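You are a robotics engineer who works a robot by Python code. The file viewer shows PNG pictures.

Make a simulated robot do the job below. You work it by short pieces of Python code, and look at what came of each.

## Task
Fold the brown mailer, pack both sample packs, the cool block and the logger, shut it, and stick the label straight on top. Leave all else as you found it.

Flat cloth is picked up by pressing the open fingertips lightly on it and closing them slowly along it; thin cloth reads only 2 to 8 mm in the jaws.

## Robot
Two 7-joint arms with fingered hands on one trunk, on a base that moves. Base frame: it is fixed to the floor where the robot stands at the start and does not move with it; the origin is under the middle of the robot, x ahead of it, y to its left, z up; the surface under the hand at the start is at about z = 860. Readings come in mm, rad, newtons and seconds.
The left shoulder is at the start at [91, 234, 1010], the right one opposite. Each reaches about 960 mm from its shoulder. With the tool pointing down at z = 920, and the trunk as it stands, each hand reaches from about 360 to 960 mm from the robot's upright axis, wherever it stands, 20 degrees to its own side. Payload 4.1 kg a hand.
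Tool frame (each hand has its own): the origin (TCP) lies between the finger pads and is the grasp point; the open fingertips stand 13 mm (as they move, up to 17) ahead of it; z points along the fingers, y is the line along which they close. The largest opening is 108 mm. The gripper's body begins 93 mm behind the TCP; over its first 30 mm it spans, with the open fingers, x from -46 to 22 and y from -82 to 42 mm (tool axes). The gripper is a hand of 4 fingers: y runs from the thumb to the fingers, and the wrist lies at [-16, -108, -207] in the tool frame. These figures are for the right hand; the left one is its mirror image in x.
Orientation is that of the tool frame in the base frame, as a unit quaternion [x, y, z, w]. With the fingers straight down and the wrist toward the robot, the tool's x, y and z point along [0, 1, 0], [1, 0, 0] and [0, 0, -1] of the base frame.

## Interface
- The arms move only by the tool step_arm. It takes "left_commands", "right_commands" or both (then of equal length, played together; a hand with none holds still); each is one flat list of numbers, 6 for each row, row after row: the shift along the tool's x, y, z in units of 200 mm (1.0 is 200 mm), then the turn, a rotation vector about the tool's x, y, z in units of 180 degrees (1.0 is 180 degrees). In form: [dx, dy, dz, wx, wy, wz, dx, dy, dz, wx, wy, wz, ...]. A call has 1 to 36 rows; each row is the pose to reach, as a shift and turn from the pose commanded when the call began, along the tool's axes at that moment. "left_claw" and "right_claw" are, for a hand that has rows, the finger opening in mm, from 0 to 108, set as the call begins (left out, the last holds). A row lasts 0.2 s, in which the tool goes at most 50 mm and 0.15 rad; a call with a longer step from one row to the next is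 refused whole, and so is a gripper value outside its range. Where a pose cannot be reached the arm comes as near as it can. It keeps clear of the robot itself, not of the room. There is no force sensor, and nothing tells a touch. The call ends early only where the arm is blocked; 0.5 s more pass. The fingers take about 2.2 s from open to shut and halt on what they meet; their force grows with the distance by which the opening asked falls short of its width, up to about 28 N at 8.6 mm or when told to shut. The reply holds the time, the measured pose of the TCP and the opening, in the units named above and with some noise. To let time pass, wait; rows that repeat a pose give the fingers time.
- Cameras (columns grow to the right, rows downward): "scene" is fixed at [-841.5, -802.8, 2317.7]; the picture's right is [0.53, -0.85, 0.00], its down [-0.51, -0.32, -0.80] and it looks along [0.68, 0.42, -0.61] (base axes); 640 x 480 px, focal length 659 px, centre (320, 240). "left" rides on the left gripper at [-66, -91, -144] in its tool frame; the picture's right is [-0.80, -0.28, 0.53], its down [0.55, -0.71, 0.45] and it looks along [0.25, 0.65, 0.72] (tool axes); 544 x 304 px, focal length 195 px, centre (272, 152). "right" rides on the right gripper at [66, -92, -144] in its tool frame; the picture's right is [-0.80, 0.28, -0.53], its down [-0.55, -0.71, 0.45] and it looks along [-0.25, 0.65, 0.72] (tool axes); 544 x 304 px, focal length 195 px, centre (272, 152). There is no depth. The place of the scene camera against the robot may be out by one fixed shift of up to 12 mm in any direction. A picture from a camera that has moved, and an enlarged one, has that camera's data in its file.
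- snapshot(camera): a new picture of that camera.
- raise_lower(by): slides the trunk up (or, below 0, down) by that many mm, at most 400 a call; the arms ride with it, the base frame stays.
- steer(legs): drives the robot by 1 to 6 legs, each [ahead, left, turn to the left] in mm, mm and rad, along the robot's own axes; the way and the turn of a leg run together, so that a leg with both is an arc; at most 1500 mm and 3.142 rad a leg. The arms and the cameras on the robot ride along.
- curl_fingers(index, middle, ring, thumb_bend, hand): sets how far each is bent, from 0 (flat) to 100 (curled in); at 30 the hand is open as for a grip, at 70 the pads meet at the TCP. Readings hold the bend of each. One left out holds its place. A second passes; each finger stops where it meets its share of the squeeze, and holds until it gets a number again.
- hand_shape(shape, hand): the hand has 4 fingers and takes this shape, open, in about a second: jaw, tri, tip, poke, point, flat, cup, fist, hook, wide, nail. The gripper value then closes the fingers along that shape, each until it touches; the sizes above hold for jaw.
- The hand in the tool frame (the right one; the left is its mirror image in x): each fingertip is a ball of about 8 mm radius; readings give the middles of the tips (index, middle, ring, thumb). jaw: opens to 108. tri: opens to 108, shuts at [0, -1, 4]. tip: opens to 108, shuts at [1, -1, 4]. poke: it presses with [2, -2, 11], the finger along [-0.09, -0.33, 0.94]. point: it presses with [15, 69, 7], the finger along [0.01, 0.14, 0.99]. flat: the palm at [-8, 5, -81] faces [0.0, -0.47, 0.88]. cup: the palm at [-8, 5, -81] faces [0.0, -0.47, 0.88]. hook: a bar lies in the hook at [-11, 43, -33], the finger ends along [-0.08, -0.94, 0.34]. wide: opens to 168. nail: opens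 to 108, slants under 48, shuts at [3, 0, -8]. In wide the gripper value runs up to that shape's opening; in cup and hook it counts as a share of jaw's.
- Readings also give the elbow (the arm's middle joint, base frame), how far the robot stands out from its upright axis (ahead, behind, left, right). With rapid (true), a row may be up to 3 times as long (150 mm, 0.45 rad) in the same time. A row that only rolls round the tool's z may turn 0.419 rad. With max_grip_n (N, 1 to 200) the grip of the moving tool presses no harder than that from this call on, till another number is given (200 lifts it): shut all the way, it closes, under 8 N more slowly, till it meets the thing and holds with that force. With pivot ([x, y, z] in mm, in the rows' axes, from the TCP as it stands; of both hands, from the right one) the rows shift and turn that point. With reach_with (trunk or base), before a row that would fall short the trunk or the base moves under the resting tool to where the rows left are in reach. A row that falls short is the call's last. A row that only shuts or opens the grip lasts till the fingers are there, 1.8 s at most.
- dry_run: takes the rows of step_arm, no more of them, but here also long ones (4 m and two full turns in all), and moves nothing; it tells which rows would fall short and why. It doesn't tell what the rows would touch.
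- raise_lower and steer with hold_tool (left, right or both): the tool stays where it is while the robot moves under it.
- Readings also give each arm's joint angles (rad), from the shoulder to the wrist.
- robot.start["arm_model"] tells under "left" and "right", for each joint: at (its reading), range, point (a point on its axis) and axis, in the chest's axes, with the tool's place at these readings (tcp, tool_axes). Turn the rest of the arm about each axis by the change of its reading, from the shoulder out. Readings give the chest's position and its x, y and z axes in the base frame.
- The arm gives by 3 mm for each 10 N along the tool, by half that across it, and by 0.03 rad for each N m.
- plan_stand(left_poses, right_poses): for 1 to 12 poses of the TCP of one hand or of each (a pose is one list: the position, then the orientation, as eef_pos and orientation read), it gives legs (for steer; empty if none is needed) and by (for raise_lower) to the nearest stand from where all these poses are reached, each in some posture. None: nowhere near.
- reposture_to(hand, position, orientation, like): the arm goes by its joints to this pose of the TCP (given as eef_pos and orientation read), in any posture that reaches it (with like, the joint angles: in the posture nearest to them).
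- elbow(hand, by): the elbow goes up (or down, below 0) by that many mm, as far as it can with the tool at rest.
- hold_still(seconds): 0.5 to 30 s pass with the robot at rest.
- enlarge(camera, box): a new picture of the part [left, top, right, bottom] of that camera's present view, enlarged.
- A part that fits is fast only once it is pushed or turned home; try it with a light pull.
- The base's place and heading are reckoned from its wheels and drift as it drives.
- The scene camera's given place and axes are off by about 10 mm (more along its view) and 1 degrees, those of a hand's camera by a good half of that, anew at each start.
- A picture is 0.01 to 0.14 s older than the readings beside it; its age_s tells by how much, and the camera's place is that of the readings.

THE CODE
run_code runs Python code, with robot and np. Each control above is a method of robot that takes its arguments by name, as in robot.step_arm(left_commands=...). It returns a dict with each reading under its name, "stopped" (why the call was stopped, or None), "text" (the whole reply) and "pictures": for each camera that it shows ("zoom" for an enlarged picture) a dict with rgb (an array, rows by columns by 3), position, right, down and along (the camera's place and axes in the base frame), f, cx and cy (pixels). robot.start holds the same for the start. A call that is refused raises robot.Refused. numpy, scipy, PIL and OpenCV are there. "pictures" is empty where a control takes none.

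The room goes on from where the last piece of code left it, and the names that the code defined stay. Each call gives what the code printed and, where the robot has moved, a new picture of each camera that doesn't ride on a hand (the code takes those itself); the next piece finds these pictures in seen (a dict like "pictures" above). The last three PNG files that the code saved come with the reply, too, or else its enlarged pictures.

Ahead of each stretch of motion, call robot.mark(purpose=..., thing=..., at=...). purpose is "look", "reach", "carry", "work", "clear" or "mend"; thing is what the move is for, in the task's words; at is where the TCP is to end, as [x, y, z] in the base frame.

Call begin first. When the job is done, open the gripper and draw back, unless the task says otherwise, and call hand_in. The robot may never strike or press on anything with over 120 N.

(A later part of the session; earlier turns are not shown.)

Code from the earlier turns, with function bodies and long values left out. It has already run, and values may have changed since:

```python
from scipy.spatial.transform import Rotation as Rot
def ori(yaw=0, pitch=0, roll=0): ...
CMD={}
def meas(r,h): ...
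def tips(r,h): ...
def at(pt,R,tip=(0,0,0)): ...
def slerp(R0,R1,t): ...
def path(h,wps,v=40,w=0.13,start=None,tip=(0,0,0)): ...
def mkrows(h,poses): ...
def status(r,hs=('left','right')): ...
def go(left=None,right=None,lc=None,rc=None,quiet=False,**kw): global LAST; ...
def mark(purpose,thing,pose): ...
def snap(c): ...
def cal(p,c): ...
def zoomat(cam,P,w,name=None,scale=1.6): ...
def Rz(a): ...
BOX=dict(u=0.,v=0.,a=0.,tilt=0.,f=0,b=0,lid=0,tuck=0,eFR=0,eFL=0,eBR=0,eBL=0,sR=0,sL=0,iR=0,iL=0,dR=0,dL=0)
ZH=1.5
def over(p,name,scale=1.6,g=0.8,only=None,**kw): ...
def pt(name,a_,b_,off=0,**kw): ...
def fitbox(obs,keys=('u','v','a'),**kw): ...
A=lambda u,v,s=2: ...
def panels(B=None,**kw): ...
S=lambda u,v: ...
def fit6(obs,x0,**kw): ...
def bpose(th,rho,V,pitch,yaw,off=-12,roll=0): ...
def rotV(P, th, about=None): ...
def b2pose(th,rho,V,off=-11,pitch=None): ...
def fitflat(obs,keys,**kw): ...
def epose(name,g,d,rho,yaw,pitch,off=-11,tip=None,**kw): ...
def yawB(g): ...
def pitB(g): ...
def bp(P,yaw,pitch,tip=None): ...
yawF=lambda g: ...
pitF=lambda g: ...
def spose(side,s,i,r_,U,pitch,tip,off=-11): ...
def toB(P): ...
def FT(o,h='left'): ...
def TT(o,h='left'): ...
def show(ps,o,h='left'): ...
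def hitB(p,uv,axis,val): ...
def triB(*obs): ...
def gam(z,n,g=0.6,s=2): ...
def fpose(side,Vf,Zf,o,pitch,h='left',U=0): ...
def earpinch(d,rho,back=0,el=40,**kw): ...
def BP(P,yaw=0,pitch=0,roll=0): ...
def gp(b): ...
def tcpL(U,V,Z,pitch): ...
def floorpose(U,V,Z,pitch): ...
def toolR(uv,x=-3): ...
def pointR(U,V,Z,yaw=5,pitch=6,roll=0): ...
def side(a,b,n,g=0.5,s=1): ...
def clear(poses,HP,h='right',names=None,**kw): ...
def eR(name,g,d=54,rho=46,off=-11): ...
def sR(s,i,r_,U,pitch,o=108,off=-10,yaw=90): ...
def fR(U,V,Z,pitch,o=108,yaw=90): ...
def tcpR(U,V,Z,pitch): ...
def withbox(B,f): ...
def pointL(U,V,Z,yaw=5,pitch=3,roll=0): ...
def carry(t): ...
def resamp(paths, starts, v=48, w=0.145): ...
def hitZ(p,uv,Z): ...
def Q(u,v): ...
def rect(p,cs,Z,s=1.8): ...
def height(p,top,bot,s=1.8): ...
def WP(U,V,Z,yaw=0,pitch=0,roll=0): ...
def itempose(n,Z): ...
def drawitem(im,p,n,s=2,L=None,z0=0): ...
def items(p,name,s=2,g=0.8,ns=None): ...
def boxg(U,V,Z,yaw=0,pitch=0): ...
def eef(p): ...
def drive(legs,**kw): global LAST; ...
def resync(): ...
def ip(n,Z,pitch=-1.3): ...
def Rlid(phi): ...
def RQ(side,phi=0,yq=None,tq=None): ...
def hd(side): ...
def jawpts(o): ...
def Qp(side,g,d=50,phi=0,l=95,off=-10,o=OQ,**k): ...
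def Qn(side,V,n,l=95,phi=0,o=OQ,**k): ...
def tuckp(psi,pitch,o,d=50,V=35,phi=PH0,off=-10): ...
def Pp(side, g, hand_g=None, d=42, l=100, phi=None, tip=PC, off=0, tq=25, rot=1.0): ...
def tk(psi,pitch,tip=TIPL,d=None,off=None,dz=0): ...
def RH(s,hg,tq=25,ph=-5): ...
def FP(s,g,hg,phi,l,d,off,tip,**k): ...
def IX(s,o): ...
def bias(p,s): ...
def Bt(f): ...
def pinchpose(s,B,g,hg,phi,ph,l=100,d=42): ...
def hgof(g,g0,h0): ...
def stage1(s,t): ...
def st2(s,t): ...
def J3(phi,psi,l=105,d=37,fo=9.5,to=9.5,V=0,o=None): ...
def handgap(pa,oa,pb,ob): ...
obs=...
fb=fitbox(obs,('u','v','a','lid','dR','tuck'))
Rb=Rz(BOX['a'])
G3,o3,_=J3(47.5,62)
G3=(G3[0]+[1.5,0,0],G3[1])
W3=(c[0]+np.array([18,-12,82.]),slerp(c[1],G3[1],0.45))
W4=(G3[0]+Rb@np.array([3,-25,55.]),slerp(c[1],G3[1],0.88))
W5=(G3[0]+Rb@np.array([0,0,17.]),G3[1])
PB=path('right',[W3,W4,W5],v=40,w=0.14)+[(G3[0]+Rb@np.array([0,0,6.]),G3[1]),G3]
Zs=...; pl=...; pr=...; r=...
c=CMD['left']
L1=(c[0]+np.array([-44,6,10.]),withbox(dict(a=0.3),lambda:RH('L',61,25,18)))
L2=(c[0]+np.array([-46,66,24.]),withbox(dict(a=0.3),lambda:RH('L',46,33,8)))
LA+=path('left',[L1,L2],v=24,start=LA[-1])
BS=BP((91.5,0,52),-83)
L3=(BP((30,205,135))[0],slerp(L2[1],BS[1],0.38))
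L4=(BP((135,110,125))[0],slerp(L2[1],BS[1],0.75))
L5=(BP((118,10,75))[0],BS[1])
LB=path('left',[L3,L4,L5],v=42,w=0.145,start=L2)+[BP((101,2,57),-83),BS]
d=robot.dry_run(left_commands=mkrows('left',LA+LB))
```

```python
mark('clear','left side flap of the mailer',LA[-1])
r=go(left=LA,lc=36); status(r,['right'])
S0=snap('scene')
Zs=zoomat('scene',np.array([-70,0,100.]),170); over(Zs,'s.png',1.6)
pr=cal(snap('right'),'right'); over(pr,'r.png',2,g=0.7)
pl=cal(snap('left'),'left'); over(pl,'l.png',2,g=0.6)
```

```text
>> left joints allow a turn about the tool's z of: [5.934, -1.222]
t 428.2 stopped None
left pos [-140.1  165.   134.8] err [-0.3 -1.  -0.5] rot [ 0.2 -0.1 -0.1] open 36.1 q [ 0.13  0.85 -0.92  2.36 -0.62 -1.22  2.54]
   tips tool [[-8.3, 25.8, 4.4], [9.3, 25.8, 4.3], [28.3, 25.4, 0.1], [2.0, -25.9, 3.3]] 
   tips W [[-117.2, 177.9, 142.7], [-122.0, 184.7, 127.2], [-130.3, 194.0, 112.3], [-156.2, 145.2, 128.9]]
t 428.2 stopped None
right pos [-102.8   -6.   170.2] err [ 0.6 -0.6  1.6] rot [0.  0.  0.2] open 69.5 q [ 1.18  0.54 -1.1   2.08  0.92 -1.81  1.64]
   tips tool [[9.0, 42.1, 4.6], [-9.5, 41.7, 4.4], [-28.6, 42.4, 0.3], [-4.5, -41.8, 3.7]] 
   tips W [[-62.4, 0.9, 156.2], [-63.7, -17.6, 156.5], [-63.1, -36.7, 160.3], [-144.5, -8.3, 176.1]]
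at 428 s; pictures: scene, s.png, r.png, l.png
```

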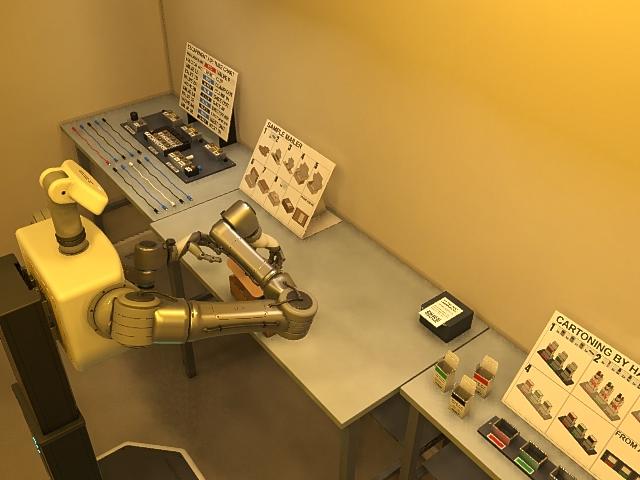

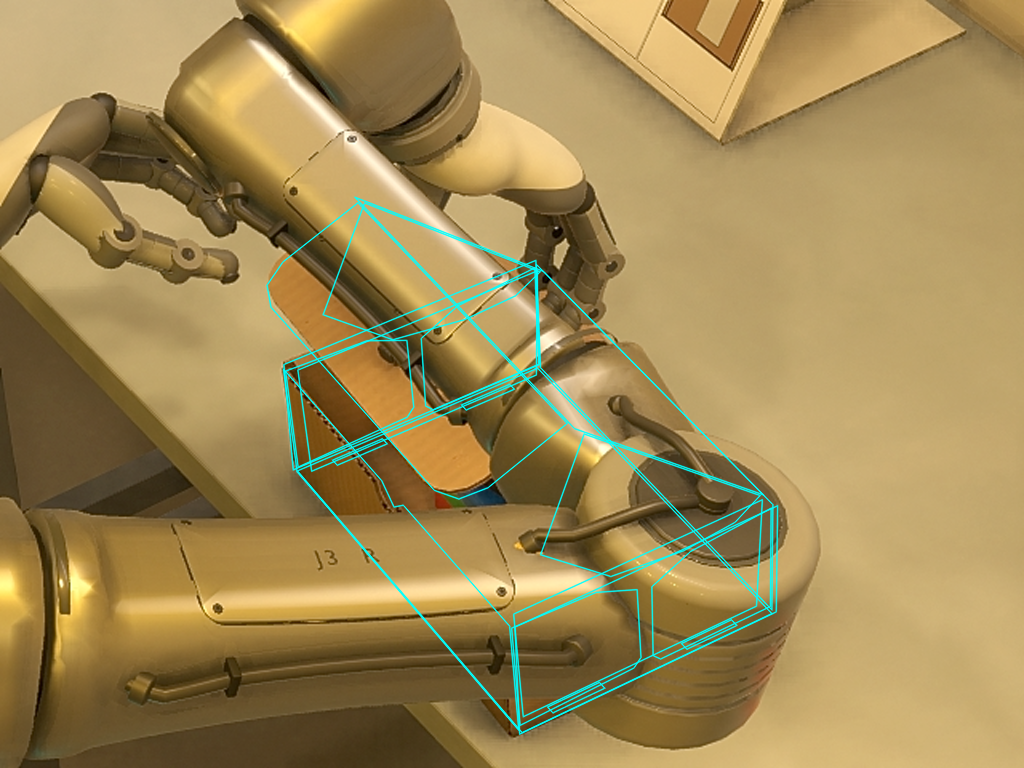

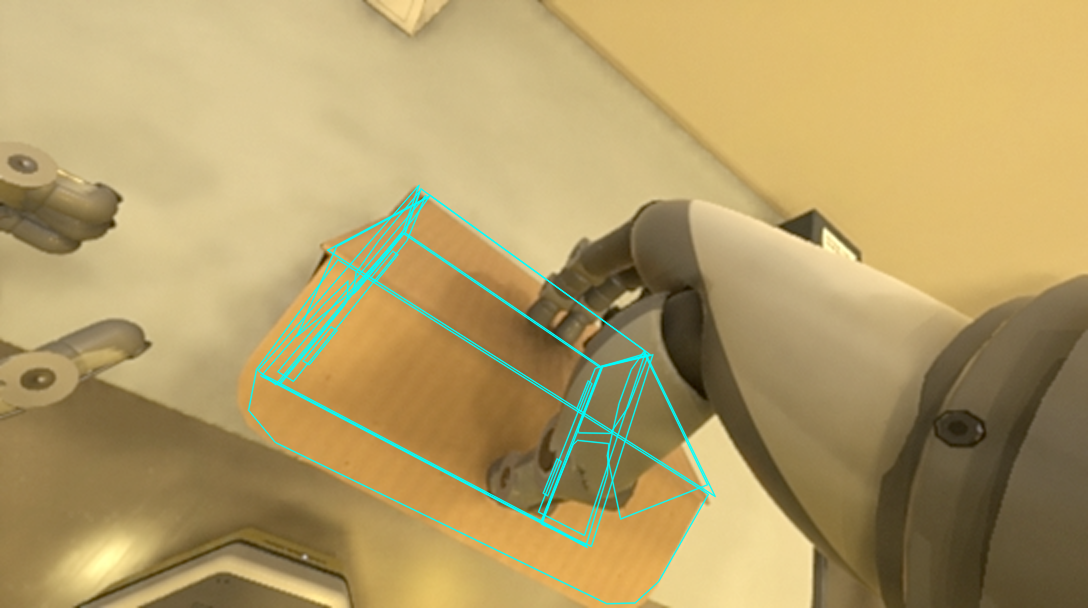

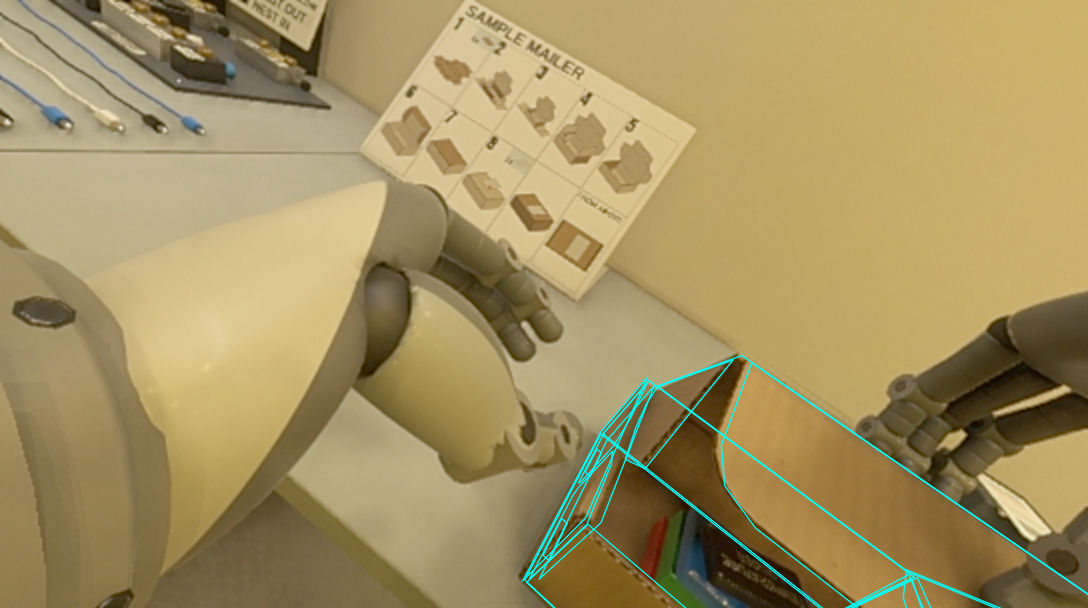

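```python
obs=[(Zs,'sL',-78,192,S(284,364)),(Zs,'sR',-78,-116.5,S(513,736)),(pr,'lid',301,-107,A(707,502)),(pr,'lid',301,107,A(322,245)),(pl,'lid',301,107,A(740,353)),(pl,'sL',-78,116.5,A(523,574)),(pl,'sL',-78,192,A(580,517)),(pr,'sL',78,192,A(414,187)),(Zs,'f',-141,0,S(392,507)),(pl,'tuck',364,96,A(722,484)),(pr,'tuck',364,96,A(240,410)),(Zs,'tuck',364,-96,S(460,492))]
fb=fitbox(obs,('u','v','a','lid','tuck')); BOX.update(fb)
BS=BP((92,0,52),-83.5)
L3=(BP((30,205,135))[0],slerp(CMD['left'][1],BS[1],0.38))
L4=(BP((135,110,125))[0],slerp(CMD['left'][1],BS[1],0.75))
L5=(BP((118,10,75))[0],BS[1])
LB=path('left',[L3,L4,L5],v=42,w=0.145)+[BP((102,2,57),-83.5),BP((95,0,53),-83.5),BS]
print(clear(LB[:-2],jawpts(90),h='left'),clear([BS],jawpts(90),h='left'),min(handgap(p,90,CMD['right'],68) for p in LB))
d=robot.dry_run(left_commands=mkrows('left',LB)); print(d['text'][:300])
if d['text'].startswith('every row'):
    mark('reach','back wall of the mailer',LB[-1])
    r=go(left=LB,lc=90); status(r,['right'])
    S0=snap('scene')
    Zs=zoomat('scene',np.array([-70,0,100.]),170); over(Zs,'s.png',1.6)
    pr=cal(snap('right'),'right'); over(pr,'r.png',2,g=0.7)
    pl=cal(snap('left'),'left'); over(pl,'l.png',2,g=0.6)
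```

```text
{'u': np.float64(-73.2), 'v': np.float64(-10.6), 'a': np.float64(-3.5), 'lid': np.float64(47.0), 'tuck': np.float64(64.0)} res [1.3 2.6 3.1 1.5 1.  3.7 1.9 3.  1.5 1.3 1.1 2.9]
{'b': (10.9, 19, 10), 'lid': (11.2, 19, 10)} {'b': (0.9, 0, 10), 'lid': (1.8, 0, 10)} (27, 16, 5)
every row is in reach
left fingertips at the last pose, as now bent (base frame): [[464.0, 83.0, 907.0], [481.0, 78.0, 907.0], [498.0, 73.0, 911.0], [488.0, 130.0, 908.0]]
>> left joints allow a turn about the tool's z of: [0.698, -0.873]
t 433.4 stopped None
left pos [ 19.4 -17.3  51.6] err [ 0.8 -1.1 -0.4] rot [-0.1 -0.   0.1] open 90.3 q [ 1.39  0.58 -1.74  1.06 -0.68  0.72  1.9 ]
   tips tool [[-8.8, 52.1, 4.3], [10.5, 52.5, 5.8], [27.9, 52.4, 0.8], [5.1, -53.2, 3.8]] 
   tips W [[13.5, -69.8, 47.4], [32.8, -69.1, 45.9], [50.1, -68.1, 50.9], [21.6, 36.1, 47.7]]
t 433.4 stopped None
right pos [-102.7   -6.8  170.4] err [ 0.6 -1.5  1.8] rot [ 0.1 -0.1  0.1] open 69.3 q [ 1.19  0.54 -1.1   2.09  0.93 -1.82  1.64]
   tips tool [[9.0, 42.1, 4.6], [-9.5, 41.7, 4.4], [-28.6, 42.4, 0.3], [-4.5, -41.8, 3.7]] 
   tips W [[-62.3, -0.1, 156.4], [-63.6, -18.5, 156.7], [-63.1, -37.7, 160.5], [-144.4, -9.0, 176.2]]
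at 433 s; pictures: scene, s.png, r.png, l.png
```

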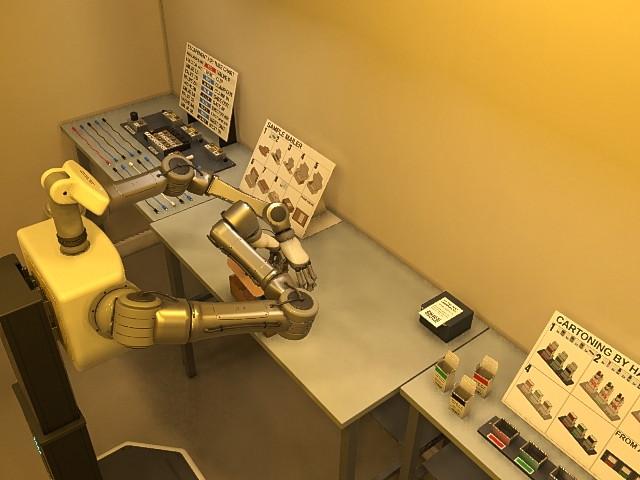

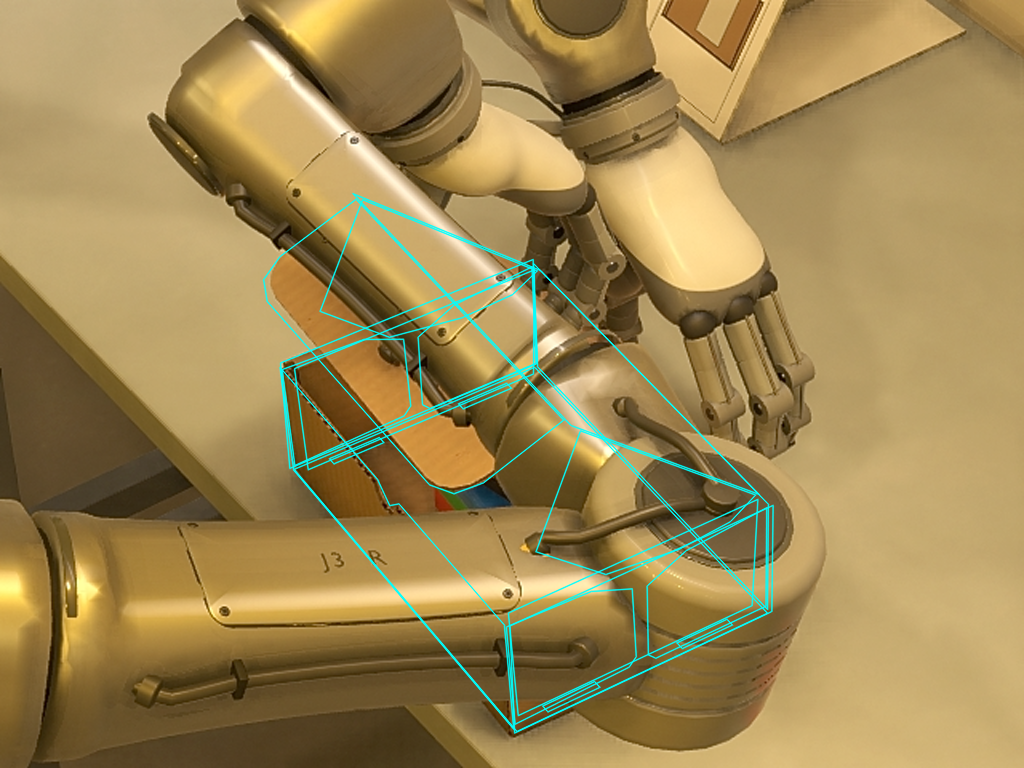

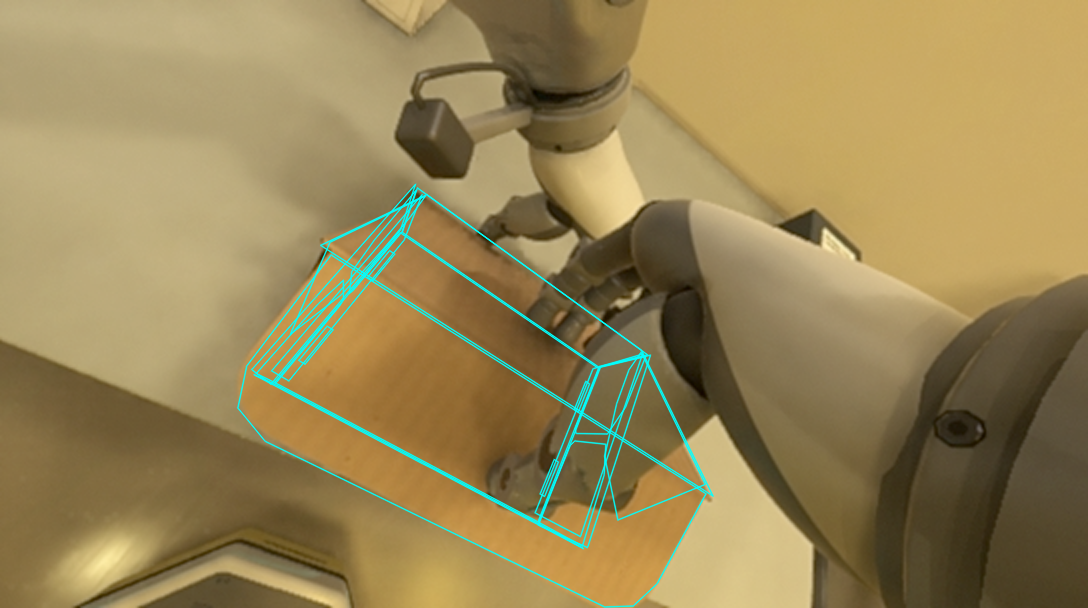

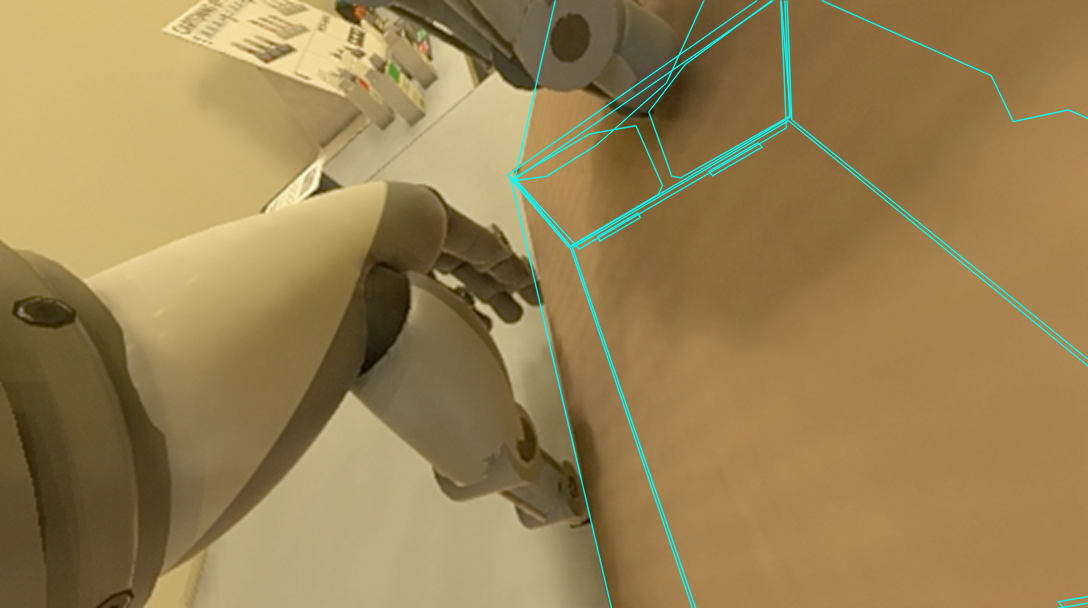

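```python
def J3c(phi,psi,du=0,dz=0,**k):
    p,o,pi=J3(phi,psi,**k); return (p[0]+Rz(BOX['a'])@np.array([du,1.2,dz-1.5]),p[1]),o
p0,o0=J3c(47.3,63); print((p0[0]-CMD['right'][0]).round(1),o0)
ks=[(47.6,71,0.5,0),(48,80,1,-0.3),(48.6,88,1.8,-0.6),(49.3,96,2.5,-1)]
P1=[J3c(*k)[0] for k in ks]; o1=J3c(*ks[-1])[1]
ks2=[(50,103,3.3,-1.3),(51,110,4.2,-1.6),(52,117,5,-2)]
P2=[J3c(*k)[0] for k in ks2]; o2=J3c(*ks2[-1])[1]; print(o1,o2)
Lb=[BP((92-x,0,52),-83.5) for x in(1,2,2.5,3)]
print([handgap(Lb[-1],90,p,55) for p in P1+P2])
d=robot.dry_run(right_commands=mkrows('right',P1+P2)); print(d['text'][:100])
if d['text'].startswith('every row'):
    mark('work','tuck flap of the mailer',P2[-1])
    r=go(left=Lb,right=P1,rc=o1)
    r=go(right=P2,rc=o2); status(r,['left'])
    BOX.update(lid=51,tuck=113,u=BOX['u']+4)
    S0=snap('scene')
    Zs=zoomat('scene',np.array([-70,0,100.]),170); over(Zs,'s.png',1.6)
    pr=cal(snap('right'),'right'); over(pr,'r.png',2,g=0.7)
    pl=cal(snap('left'),'left'); over(pl,'l.png',2,g=0.6)
```

```text
[-3.2  1.2 -0.5] 67.18108849350263
56.90696887360819 47.31112644774478
[(31, 16, 5), (33, 16, 5), (36, 16, 5), (38, 18, 5), (38, 18, 5), (37, 18, 5), (37, 18, 5)]
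every row is in reach
right fingertips at the last pose, as now bent (base frame): [[411.0, 148.0, 1
>> left joints allow a turn about the tool's z of: [0.873, -0.873]
>> right joints allow a turn about the tool's z of: [1.047, -4.712]
t 434.7 stopped None
left pos [ 15.8 -15.7  52.2] err [0.2 0.3 0.2] rot [-0.1 -0.   0.1] open 90.3 q [ 1.39  0.59 -1.74  1.08 -0.69  0.71  1.91]
   tips tool [[-8.8, 52.1, 4.3], [10.5, 52.5, 5.8], [27.9, 52.4, 0.8], [5.1, -53.2, 3.8]] 
   tips W [[9.9, -68.2, 48.0], [29.2, -67.5, 46.5], [46.6, -66.5, 51.5], [18.0, 37.7, 48.3]]
right pos [-103.9   -6.3  155.4] err [-0.1 -1.9  2.2] rot [-0.2 -0.2  0.4] open 53.6 q [ 1.2   0.56 -1.33  2.21  0.56 -1.8   1.79]
   tips tool [[8.8, 34.0, 4.6], [-9.8, 33.6, 3.5], [-28.8, 29.4, -0.7], [-2.8, -34.4, 2.2]] 
   tips W [[-69.3, 0.6, 153.3], [-70.7, -17.9, 154.4], [-76.3, -36.6, 158.3], [-138.2, -7.3, 150.7]]
>> right joints allow a turn about the tool's z of: [0.873, -1.92]
t 435.8 stopped None
right pos [-101.6   -4.9  146.1] err [-1.7 -0.3  3.6] rot [ 0.1 -0.   0.2] open 46.4 q [ 1.18  0.54 -1.48  2.22  0.28 -1.83  1.86]
   tips tool [[8.3, 28.5, 3.1], [-10.0, 28.9, 4.4], [-27.4, 26.8, -0.2], [-2.1, -30.8, 2.2]] 
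   tips W [[-72.9, 1.7, 150.9], [-73.2, -16.6, 149.7], [-77.4, -33.8, 153.5], [-130.7, -5.3, 135.6]]
t 435.8 stopped None
left pos [ 15.8 -15.7  52.3] err [0.2 0.3 0.3] rot [-0.1 -0.   0.1] open 90.3 q [ 1.39  0.59 -1.74  1.07 -0.69  0.72  1.91]
   tips tool [[-8.8, 52.1, 4.3], [10.5, 52.5, 5.8], [27.9, 52.4, 0.8], [5.1, -53.2, 3.8]] 
   tips W [[9.9, -68.2, 48.1], [29.2, -67.5, 46.6], [46.6, -66.5, 51.6], [18.0, 37.7, 48.4]]
at 436 s; pictures: scene, s.png, r.png, l.png
```

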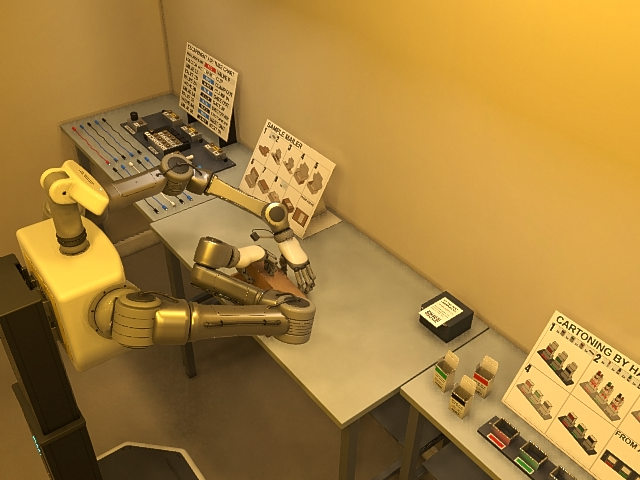

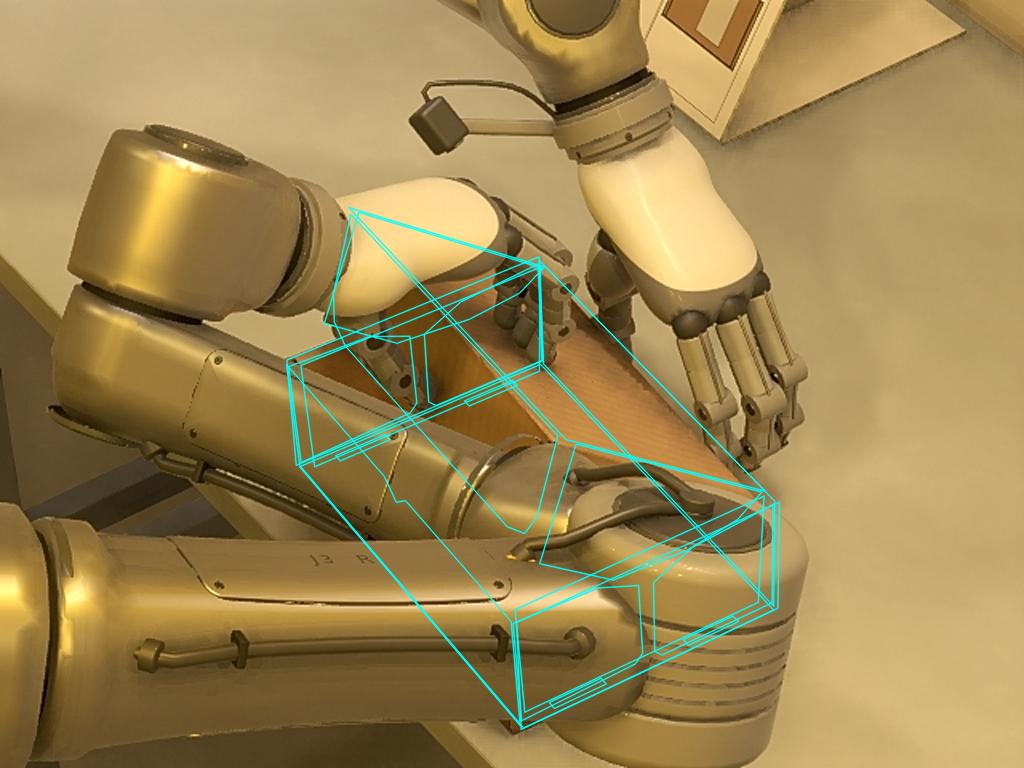

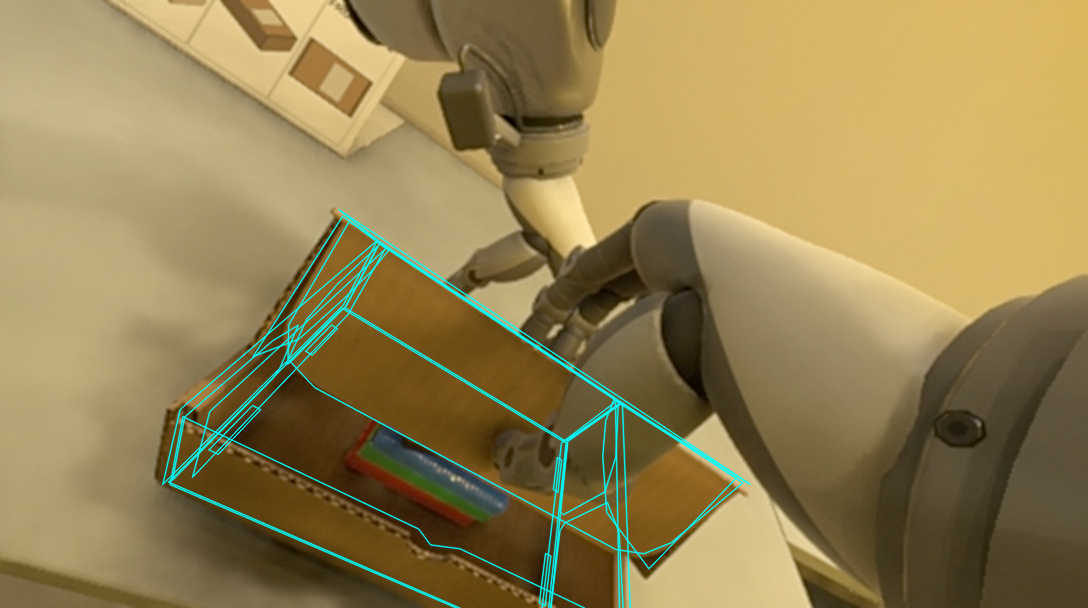

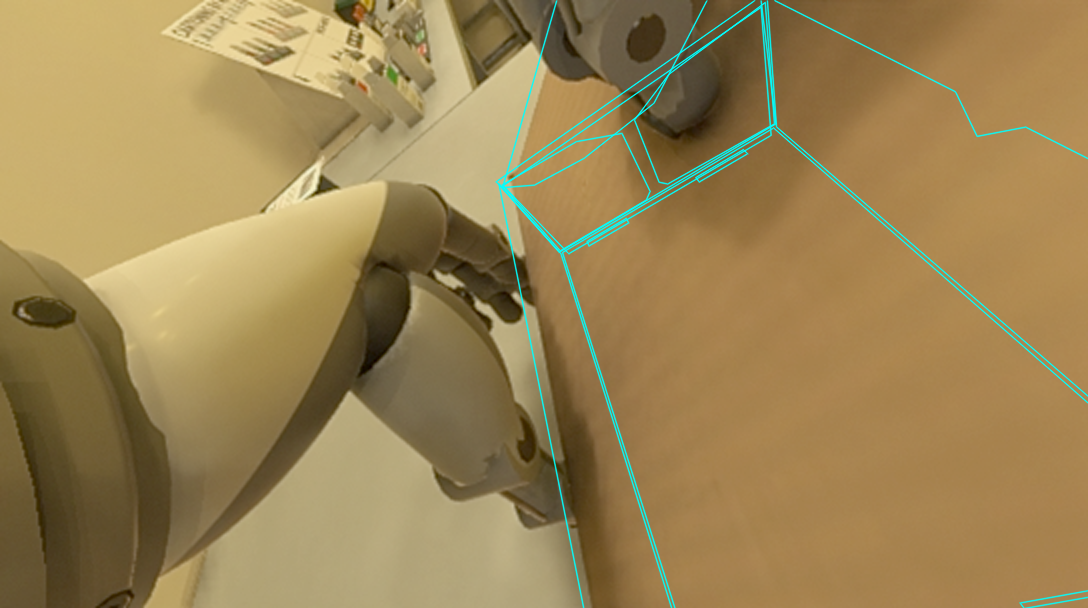

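```python
gam(pr,'r0.png',0.55,2)
obs=[(pr,'sL',-78,192,A(168,409)),(pr,'sL',-78,116.5,A(157,475)),(pr,'lid',301,107,A(335,211)),(pr,'lid',301,-107,A(745,493)),(pr,'f',-141,0,A(423,556)),(Zs,'sR',-78,-116.5,S(513,734)),(pr,'tuck',370,82,A(312,385)),(pr,'dR',271,-172,A(647,576)),(pl,'lid',151,-107,A(517,181))]
fb=fitbox(obs,('u','v','a','lid','tuck')); BOX.update(fb)
over(pr,'r.png',2,g=0.55,only=['tuck','lid','f','dR','dL'])
tp=tips(r,'right')
for n,idx,b0 in(('lid',(0,1,2),151),('tuck',(3,),301)):
    T=panels()[n][0]; print(n,((tp[list(idx)]-T[:3,3])@T[:3,:3]-[b0,0,ZH]).round(1).tolist())
for ph in(58,62,66,70): print(ph,toB(pt('tuck',370,0,-1.5,lid=ph)).round(1),toB(pt('f',-151,50,1.5)).round(1))
```

```text
{'u': np.float64(-72.9), 'v': np.float64(-9.9), 'a': np.float64(-4.9), 'lid': np.float64(50.5), 'tuck': np.float64(113.0)} res [2.1 4.5 1.1 2.5 3.4 4.6 0.9 1.3 3.5]
lid [[105.8, 11.6, -7.3], [104.1, -6.7, -7.2], [108.6, -24.2, -8.4]]
tuck [[40.3, -0.4, -5.5]]
58 [-64.7   0.   88.7] [-78.1  50.   77.5]
62 [-65.2   0.   78.9] [-78.1  50.   77.5]
66 [-64.9   0.   69.1] [-78.1  50.   77.5]
70 [-64.   -0.   59.3] [-78.1  50.   77.5]
at 436 s; pictures: r0.png, r.png
```

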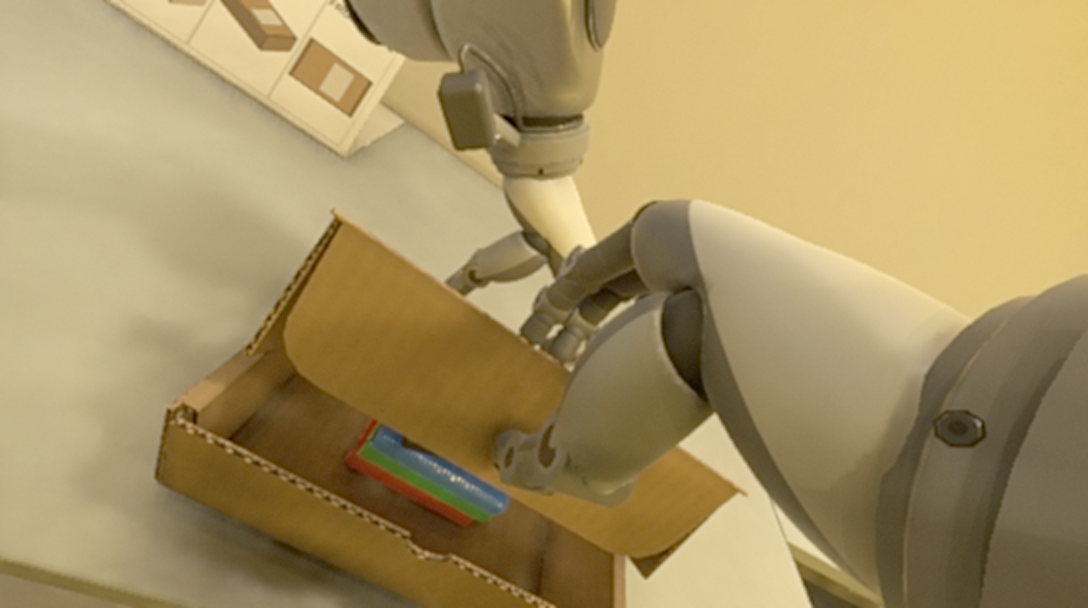

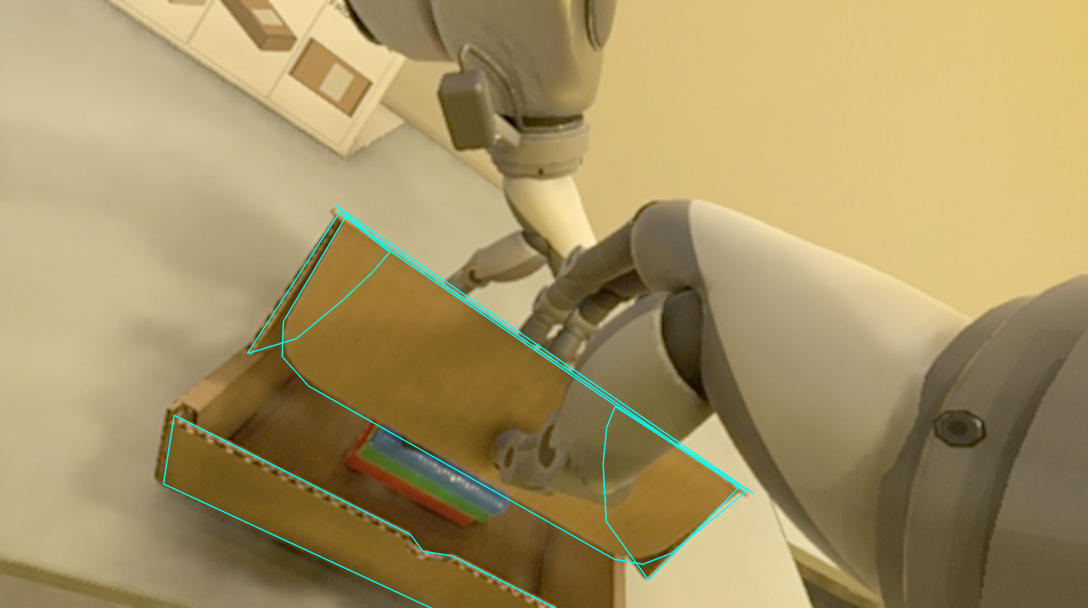

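```python
BOX.update(u=-73,a=-4.2)
Hn=pt('lid',151,0,0)
def swing(p,dphi,sh=(0,0,0)):
    R=Rlid(dphi); return (Hn+R@(p[0]-Hn)+Rz(BOX['a'])@np.array(sh,float),R@p[1])
c=CMD['right']
P3=[swing(c,x,(x*0.1,0,0)) for x in(3,7,11,14.5,17.5,19.5)]
m=meas(r,'right')
print(clear([swing(m,19.5)],jawpts(46),lid=70,tuck=112),handgap(CMD['left'],90,P3[-1],46))
d=robot.dry_run(right_commands=mkrows('right',P3)); print(d['text'][:300])
if d['text'].startswith('every row'):
    mark('work','lid of the mailer',P3[-1])
    r=go(right=P3); status(r,['left'])
    BOX.update(lid=69)
    S0=snap('scene')
    Zs=zoomat('scene',np.array([-70,0,70.]),170); over(Zs,'s.png',1.6)
    pr=cal(snap('right'),'right'); over(pr,'r.png',2,g=0.6,only=['tuck','lid','f']); gam(pr,'r0.png',0.55,2)
```

```text
{'f': (8.9, 0, 9), 'lid': (-1.6, 0, 0), 'tuck': (-7.3, 0, 9)} (49, 18, 5)
every row is in reach
right fingertips at the last pose, as now bent (base frame): [[384.0, 160.0, 979.0], [377.0, 142.0, 979.0], [367.0, 128.0, 981.0], [334.0, 168.0, 946.0]]
>> right joints allow a turn about the tool's z of: [0.873, -3.491]
t 437.5 stopped None
right pos [-114.6   -5.1  106.6] err [-1.2 -1.5  2.3] rot [ 0.  -0.1  0.5] open 47.8 q [ 1.12  0.46 -1.78  2.13 -0.2  -1.94  2.  ]
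   tips tool [[9.3, 29.6, 4.0], [-9.0, 29.6, 4.6], [-27.4, 26.8, -0.2], [-3.4, -34.0, 2.1]] 
   tips W [[-87.6, 2.8, 120.5], [-88.3, -15.5, 120.0], [-94.3, -33.6, 122.4], [-141.2, -7.2, 85.2]]
t 437.5 stopped None
left pos [ 16.1 -15.7  52. ] err [ 0.4  0.3 -0. ] rot [-0.1  0.1  0.1] open 87.1 q [ 1.39  0.59 -1.74  1.07 -0.69  0.72  1.9 ]
   tips tool [[-8.8, 52.1, 4.3], [10.5, 52.5, 5.8], [27.9, 52.4, 0.8], [5.6, -52.2, 1.9]] 
   tips W [[10.1, -68.2, 47.8], [29.4, -67.6, 46.3], [46.8, -66.5, 51.3], [18.8, 36.7, 50.0]]
at 438 s; pictures: scene, s.png, r.png, r0.png
```

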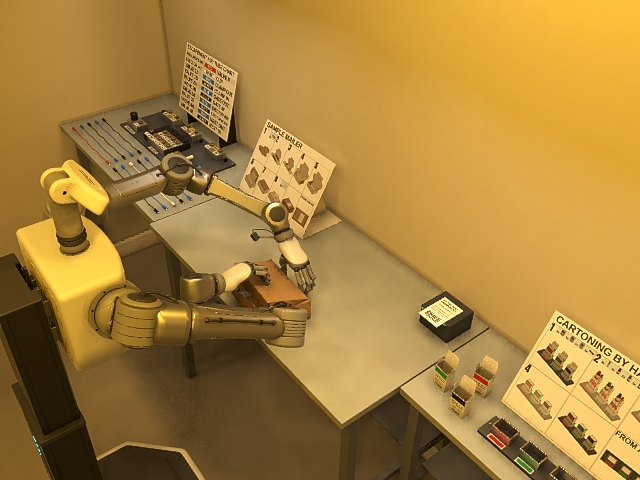

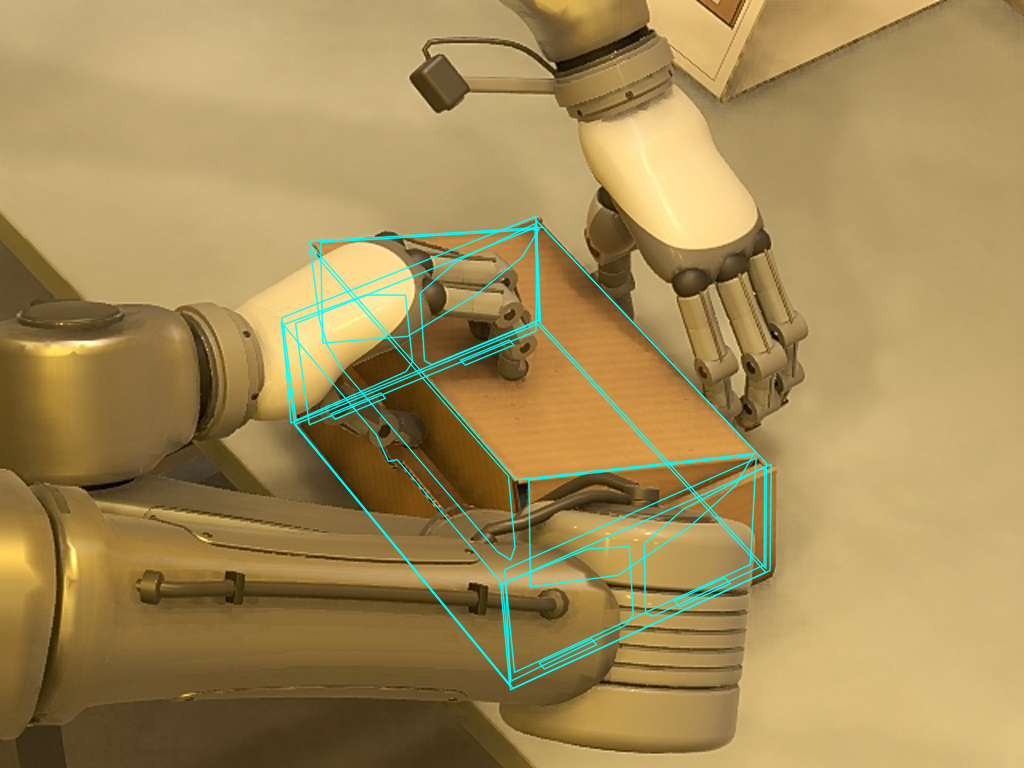

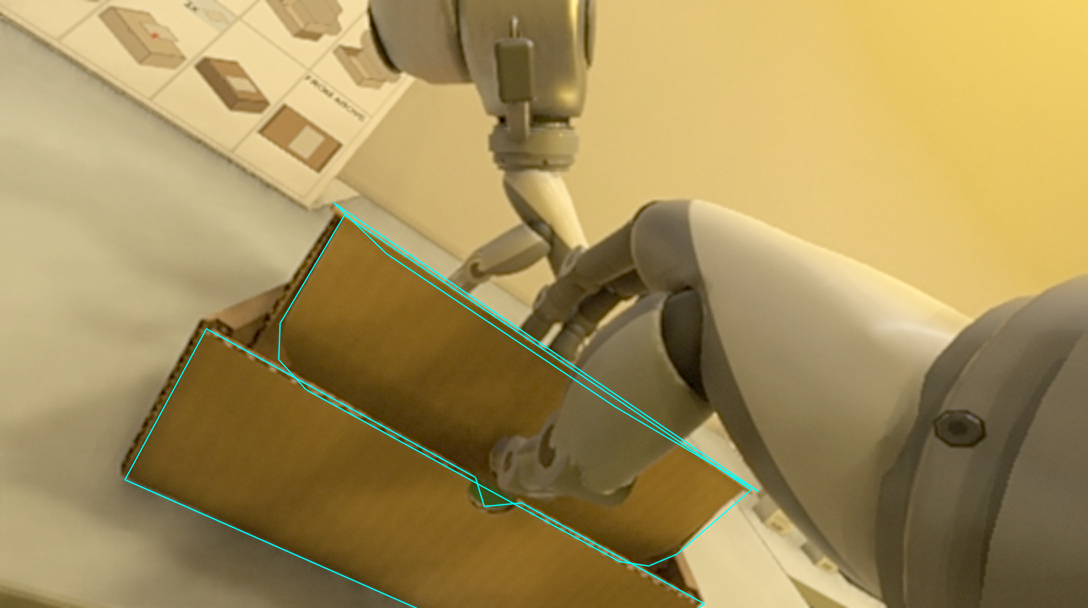

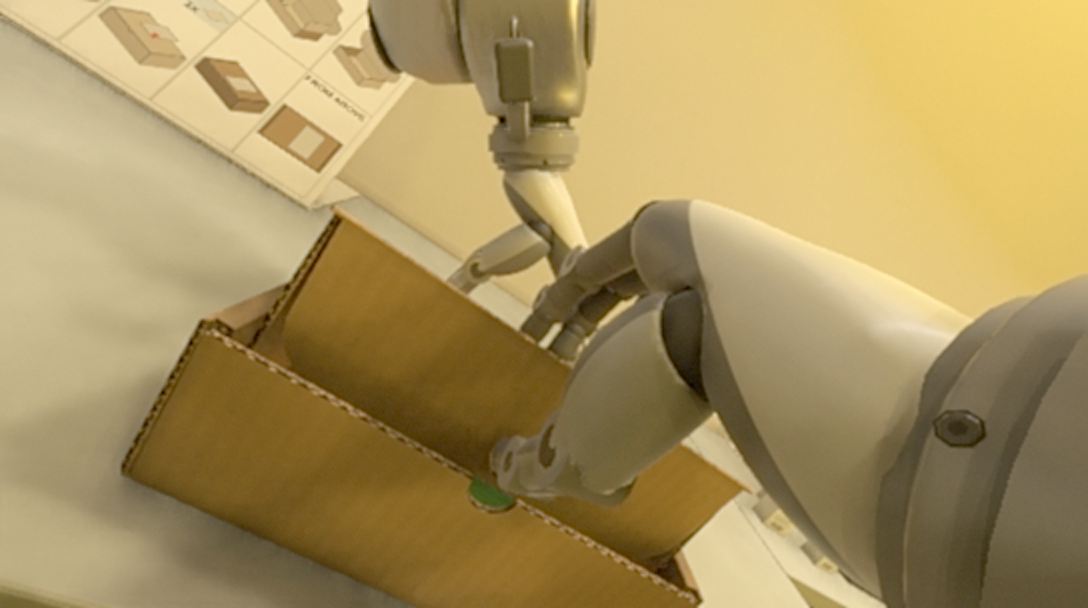

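```python
BOX.update(u=-72.5,v=-11,a=-4.2)
def PL3(phi,pitch,o,l=107,fo=7.5,V=-3):
    p=at(pt('lid',151+l,V,-fo,lid=phi),ori(BOX['a'],pitch,0),FT(o,'right')); return (p[0]+[1,1.3,-1.5],p[1])
print((PL3(70,33.7,45)[0]-CMD['right'][0]).round(1),np.degrees(Rot.from_matrix(PL3(70,33.7,45)[1]@CMD['right'][1].T).as_rotvec()).round(1))
ks=[(71.5,27,54),(73.5,20,63),(77,15,68),(81,12,68),(85,11,68),(88.5,10,68),(91.5,10,68),(94,10,68)]
P4=[PL3(*k) for k in ks]
for p,k in zip(P4,ks): print(k,clear([p],jawpts(k[2]),lid=min(k[0],90),tuck=np.interp(k[0],[70,90],[101,90])),handgap(CMD['left'],90,p,k[2]))
d=robot.dry_run(right_commands=mkrows('right',P4)); print(d['text'][:300])
```

```text
[-7.   4.5  3.1] [ 0.3  1.6 -0.7]
(71.5, 27, 54) {'f': (2.8, 0, 9), 'lid': (-3.3, 0, 0), 'tuck': (0.4, 0, 9)} (47, 18, 5)
(73.5, 20, 63) {'f': (11.3, 0, 9), 'lid': (-3.3, 0, 0), 'tuck': (13.1, 0, 9)} (47, 18, 5)
(77, 15, 68) {'f': (18.4, 0, 9), 'lid': (-3.3, 0, 1), 'tuck': (21.3, 0, 9)} (48, 18, 5)
(81, 12, 68) {'f': (20.1, 0, 9), 'lid': (-3.4, 0, 0), 'tuck': (23.5, 0, 9)} (51, 18, 5)
(85, 11, 68) {'f': (20.7, 0, 9), 'lid': (-3.4, 0, 1), 'tuck': (24.7, 0, 9)} (53, 18, 7)
(88.5, 10, 68) {'f': (21.5, 0, 9), 'lid': (-3.5, 0, 0)} (54, 18, 7)
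(91.5, 10, 68) {'f': (22.0, 0, 9), 'lid': (-6.3, 0, 1)} (56, 18, 7)
(94, 10, 68) {'f': (22.3, 0, 9), 'lid': (-9.0, 0, 1)} (58, 18, 7)
every row is in reach
right fingertips at the last pose, as now bent (base frame): [[362.0, 174.0, 936.0], [354.0, 157.0, 936.0], [344.0, 143.0, 940.0], [299.0, 189.0, 926.0]]
at 438 s; pictures: scene
```

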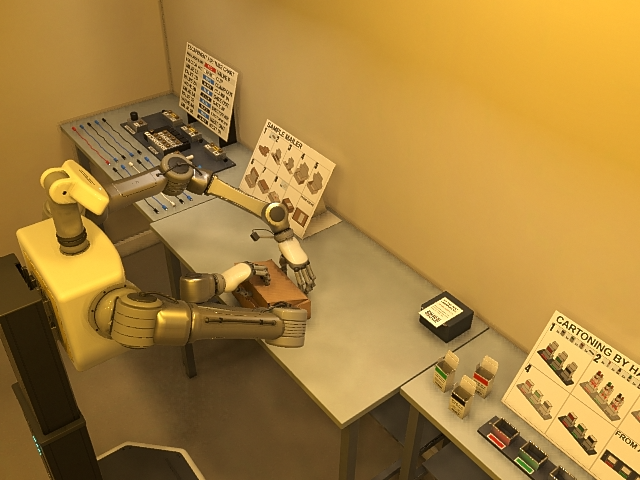

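```python
P4=[PL3(*k,l=l,V=-7) for k,l in zip(ks,(102,104,105,106,106,106,106,106))]
print((PL3(70,33.7,45,l=100,V=-7)[0]-CMD['right'][0]).round(1))
mark('work','lid of the mailer',P4[-1])
r=go(right=P4,rc=68); status(r,['left'])
BOX.update(lid=90,tuck=90)
S0=snap('scene')
Zs=zoomat('scene',np.array([-70,0,60.]),170); over(Zs,'s.png',1.6,only=['lid','f','sR','sL'])
pr=cal(snap('right'),'right'); gam(pr,'r0.png',0.6,2)
pl=cal(snap('left'),'left'); gam(pl,'l0.png',0.7,2)
```

```text
[-0.7  0.   0.7]
>> right joints allow a turn about the tool's z of: [0.873, -4.189]
t 439.7 stopped None
right pos [-144.5   -2.9   78.4] err [-1.1 -1.5  4.5] rot [-0.1 -0.8  0.1] open 70.6 q [ 1.07  0.49 -1.55  2.21  0.23 -1.85  1.91]
   tips tool [[8.3, 41.8, 3.7], [-10.0, 44.4, 3.3], [-28.1, 42.2, -0.9], [-3.7, -41.6, 2.7]] 
   tips W [[-102.2, 2.4, 82.6], [-101.1, -16.0, 83.5], [-105.3, -33.8, 87.2], [-185.0, -3.7, 68.0]]
t 439.7 stopped None
left pos [ 15.5 -15.6  52.3] err [-0.1  0.4  0.3] rot [-0.1 -0.   0.1] open 91.3 q [ 1.39  0.59 -1.74  1.08 -0.69  0.72  1.91]
   tips tool [[-8.8, 52.1, 4.3], [10.5, 52.5, 5.8], [27.9, 52.4, 0.8], [5.8, -53.5, 3.1]] 
   tips W [[9.6, -68.1, 48.1], [28.9, -67.4, 46.6], [46.2, -66.4, 51.6], [18.3, 38.1, 49.1]]
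at 440 s; pictures: scene, s.png, r0.png, l0.png
```

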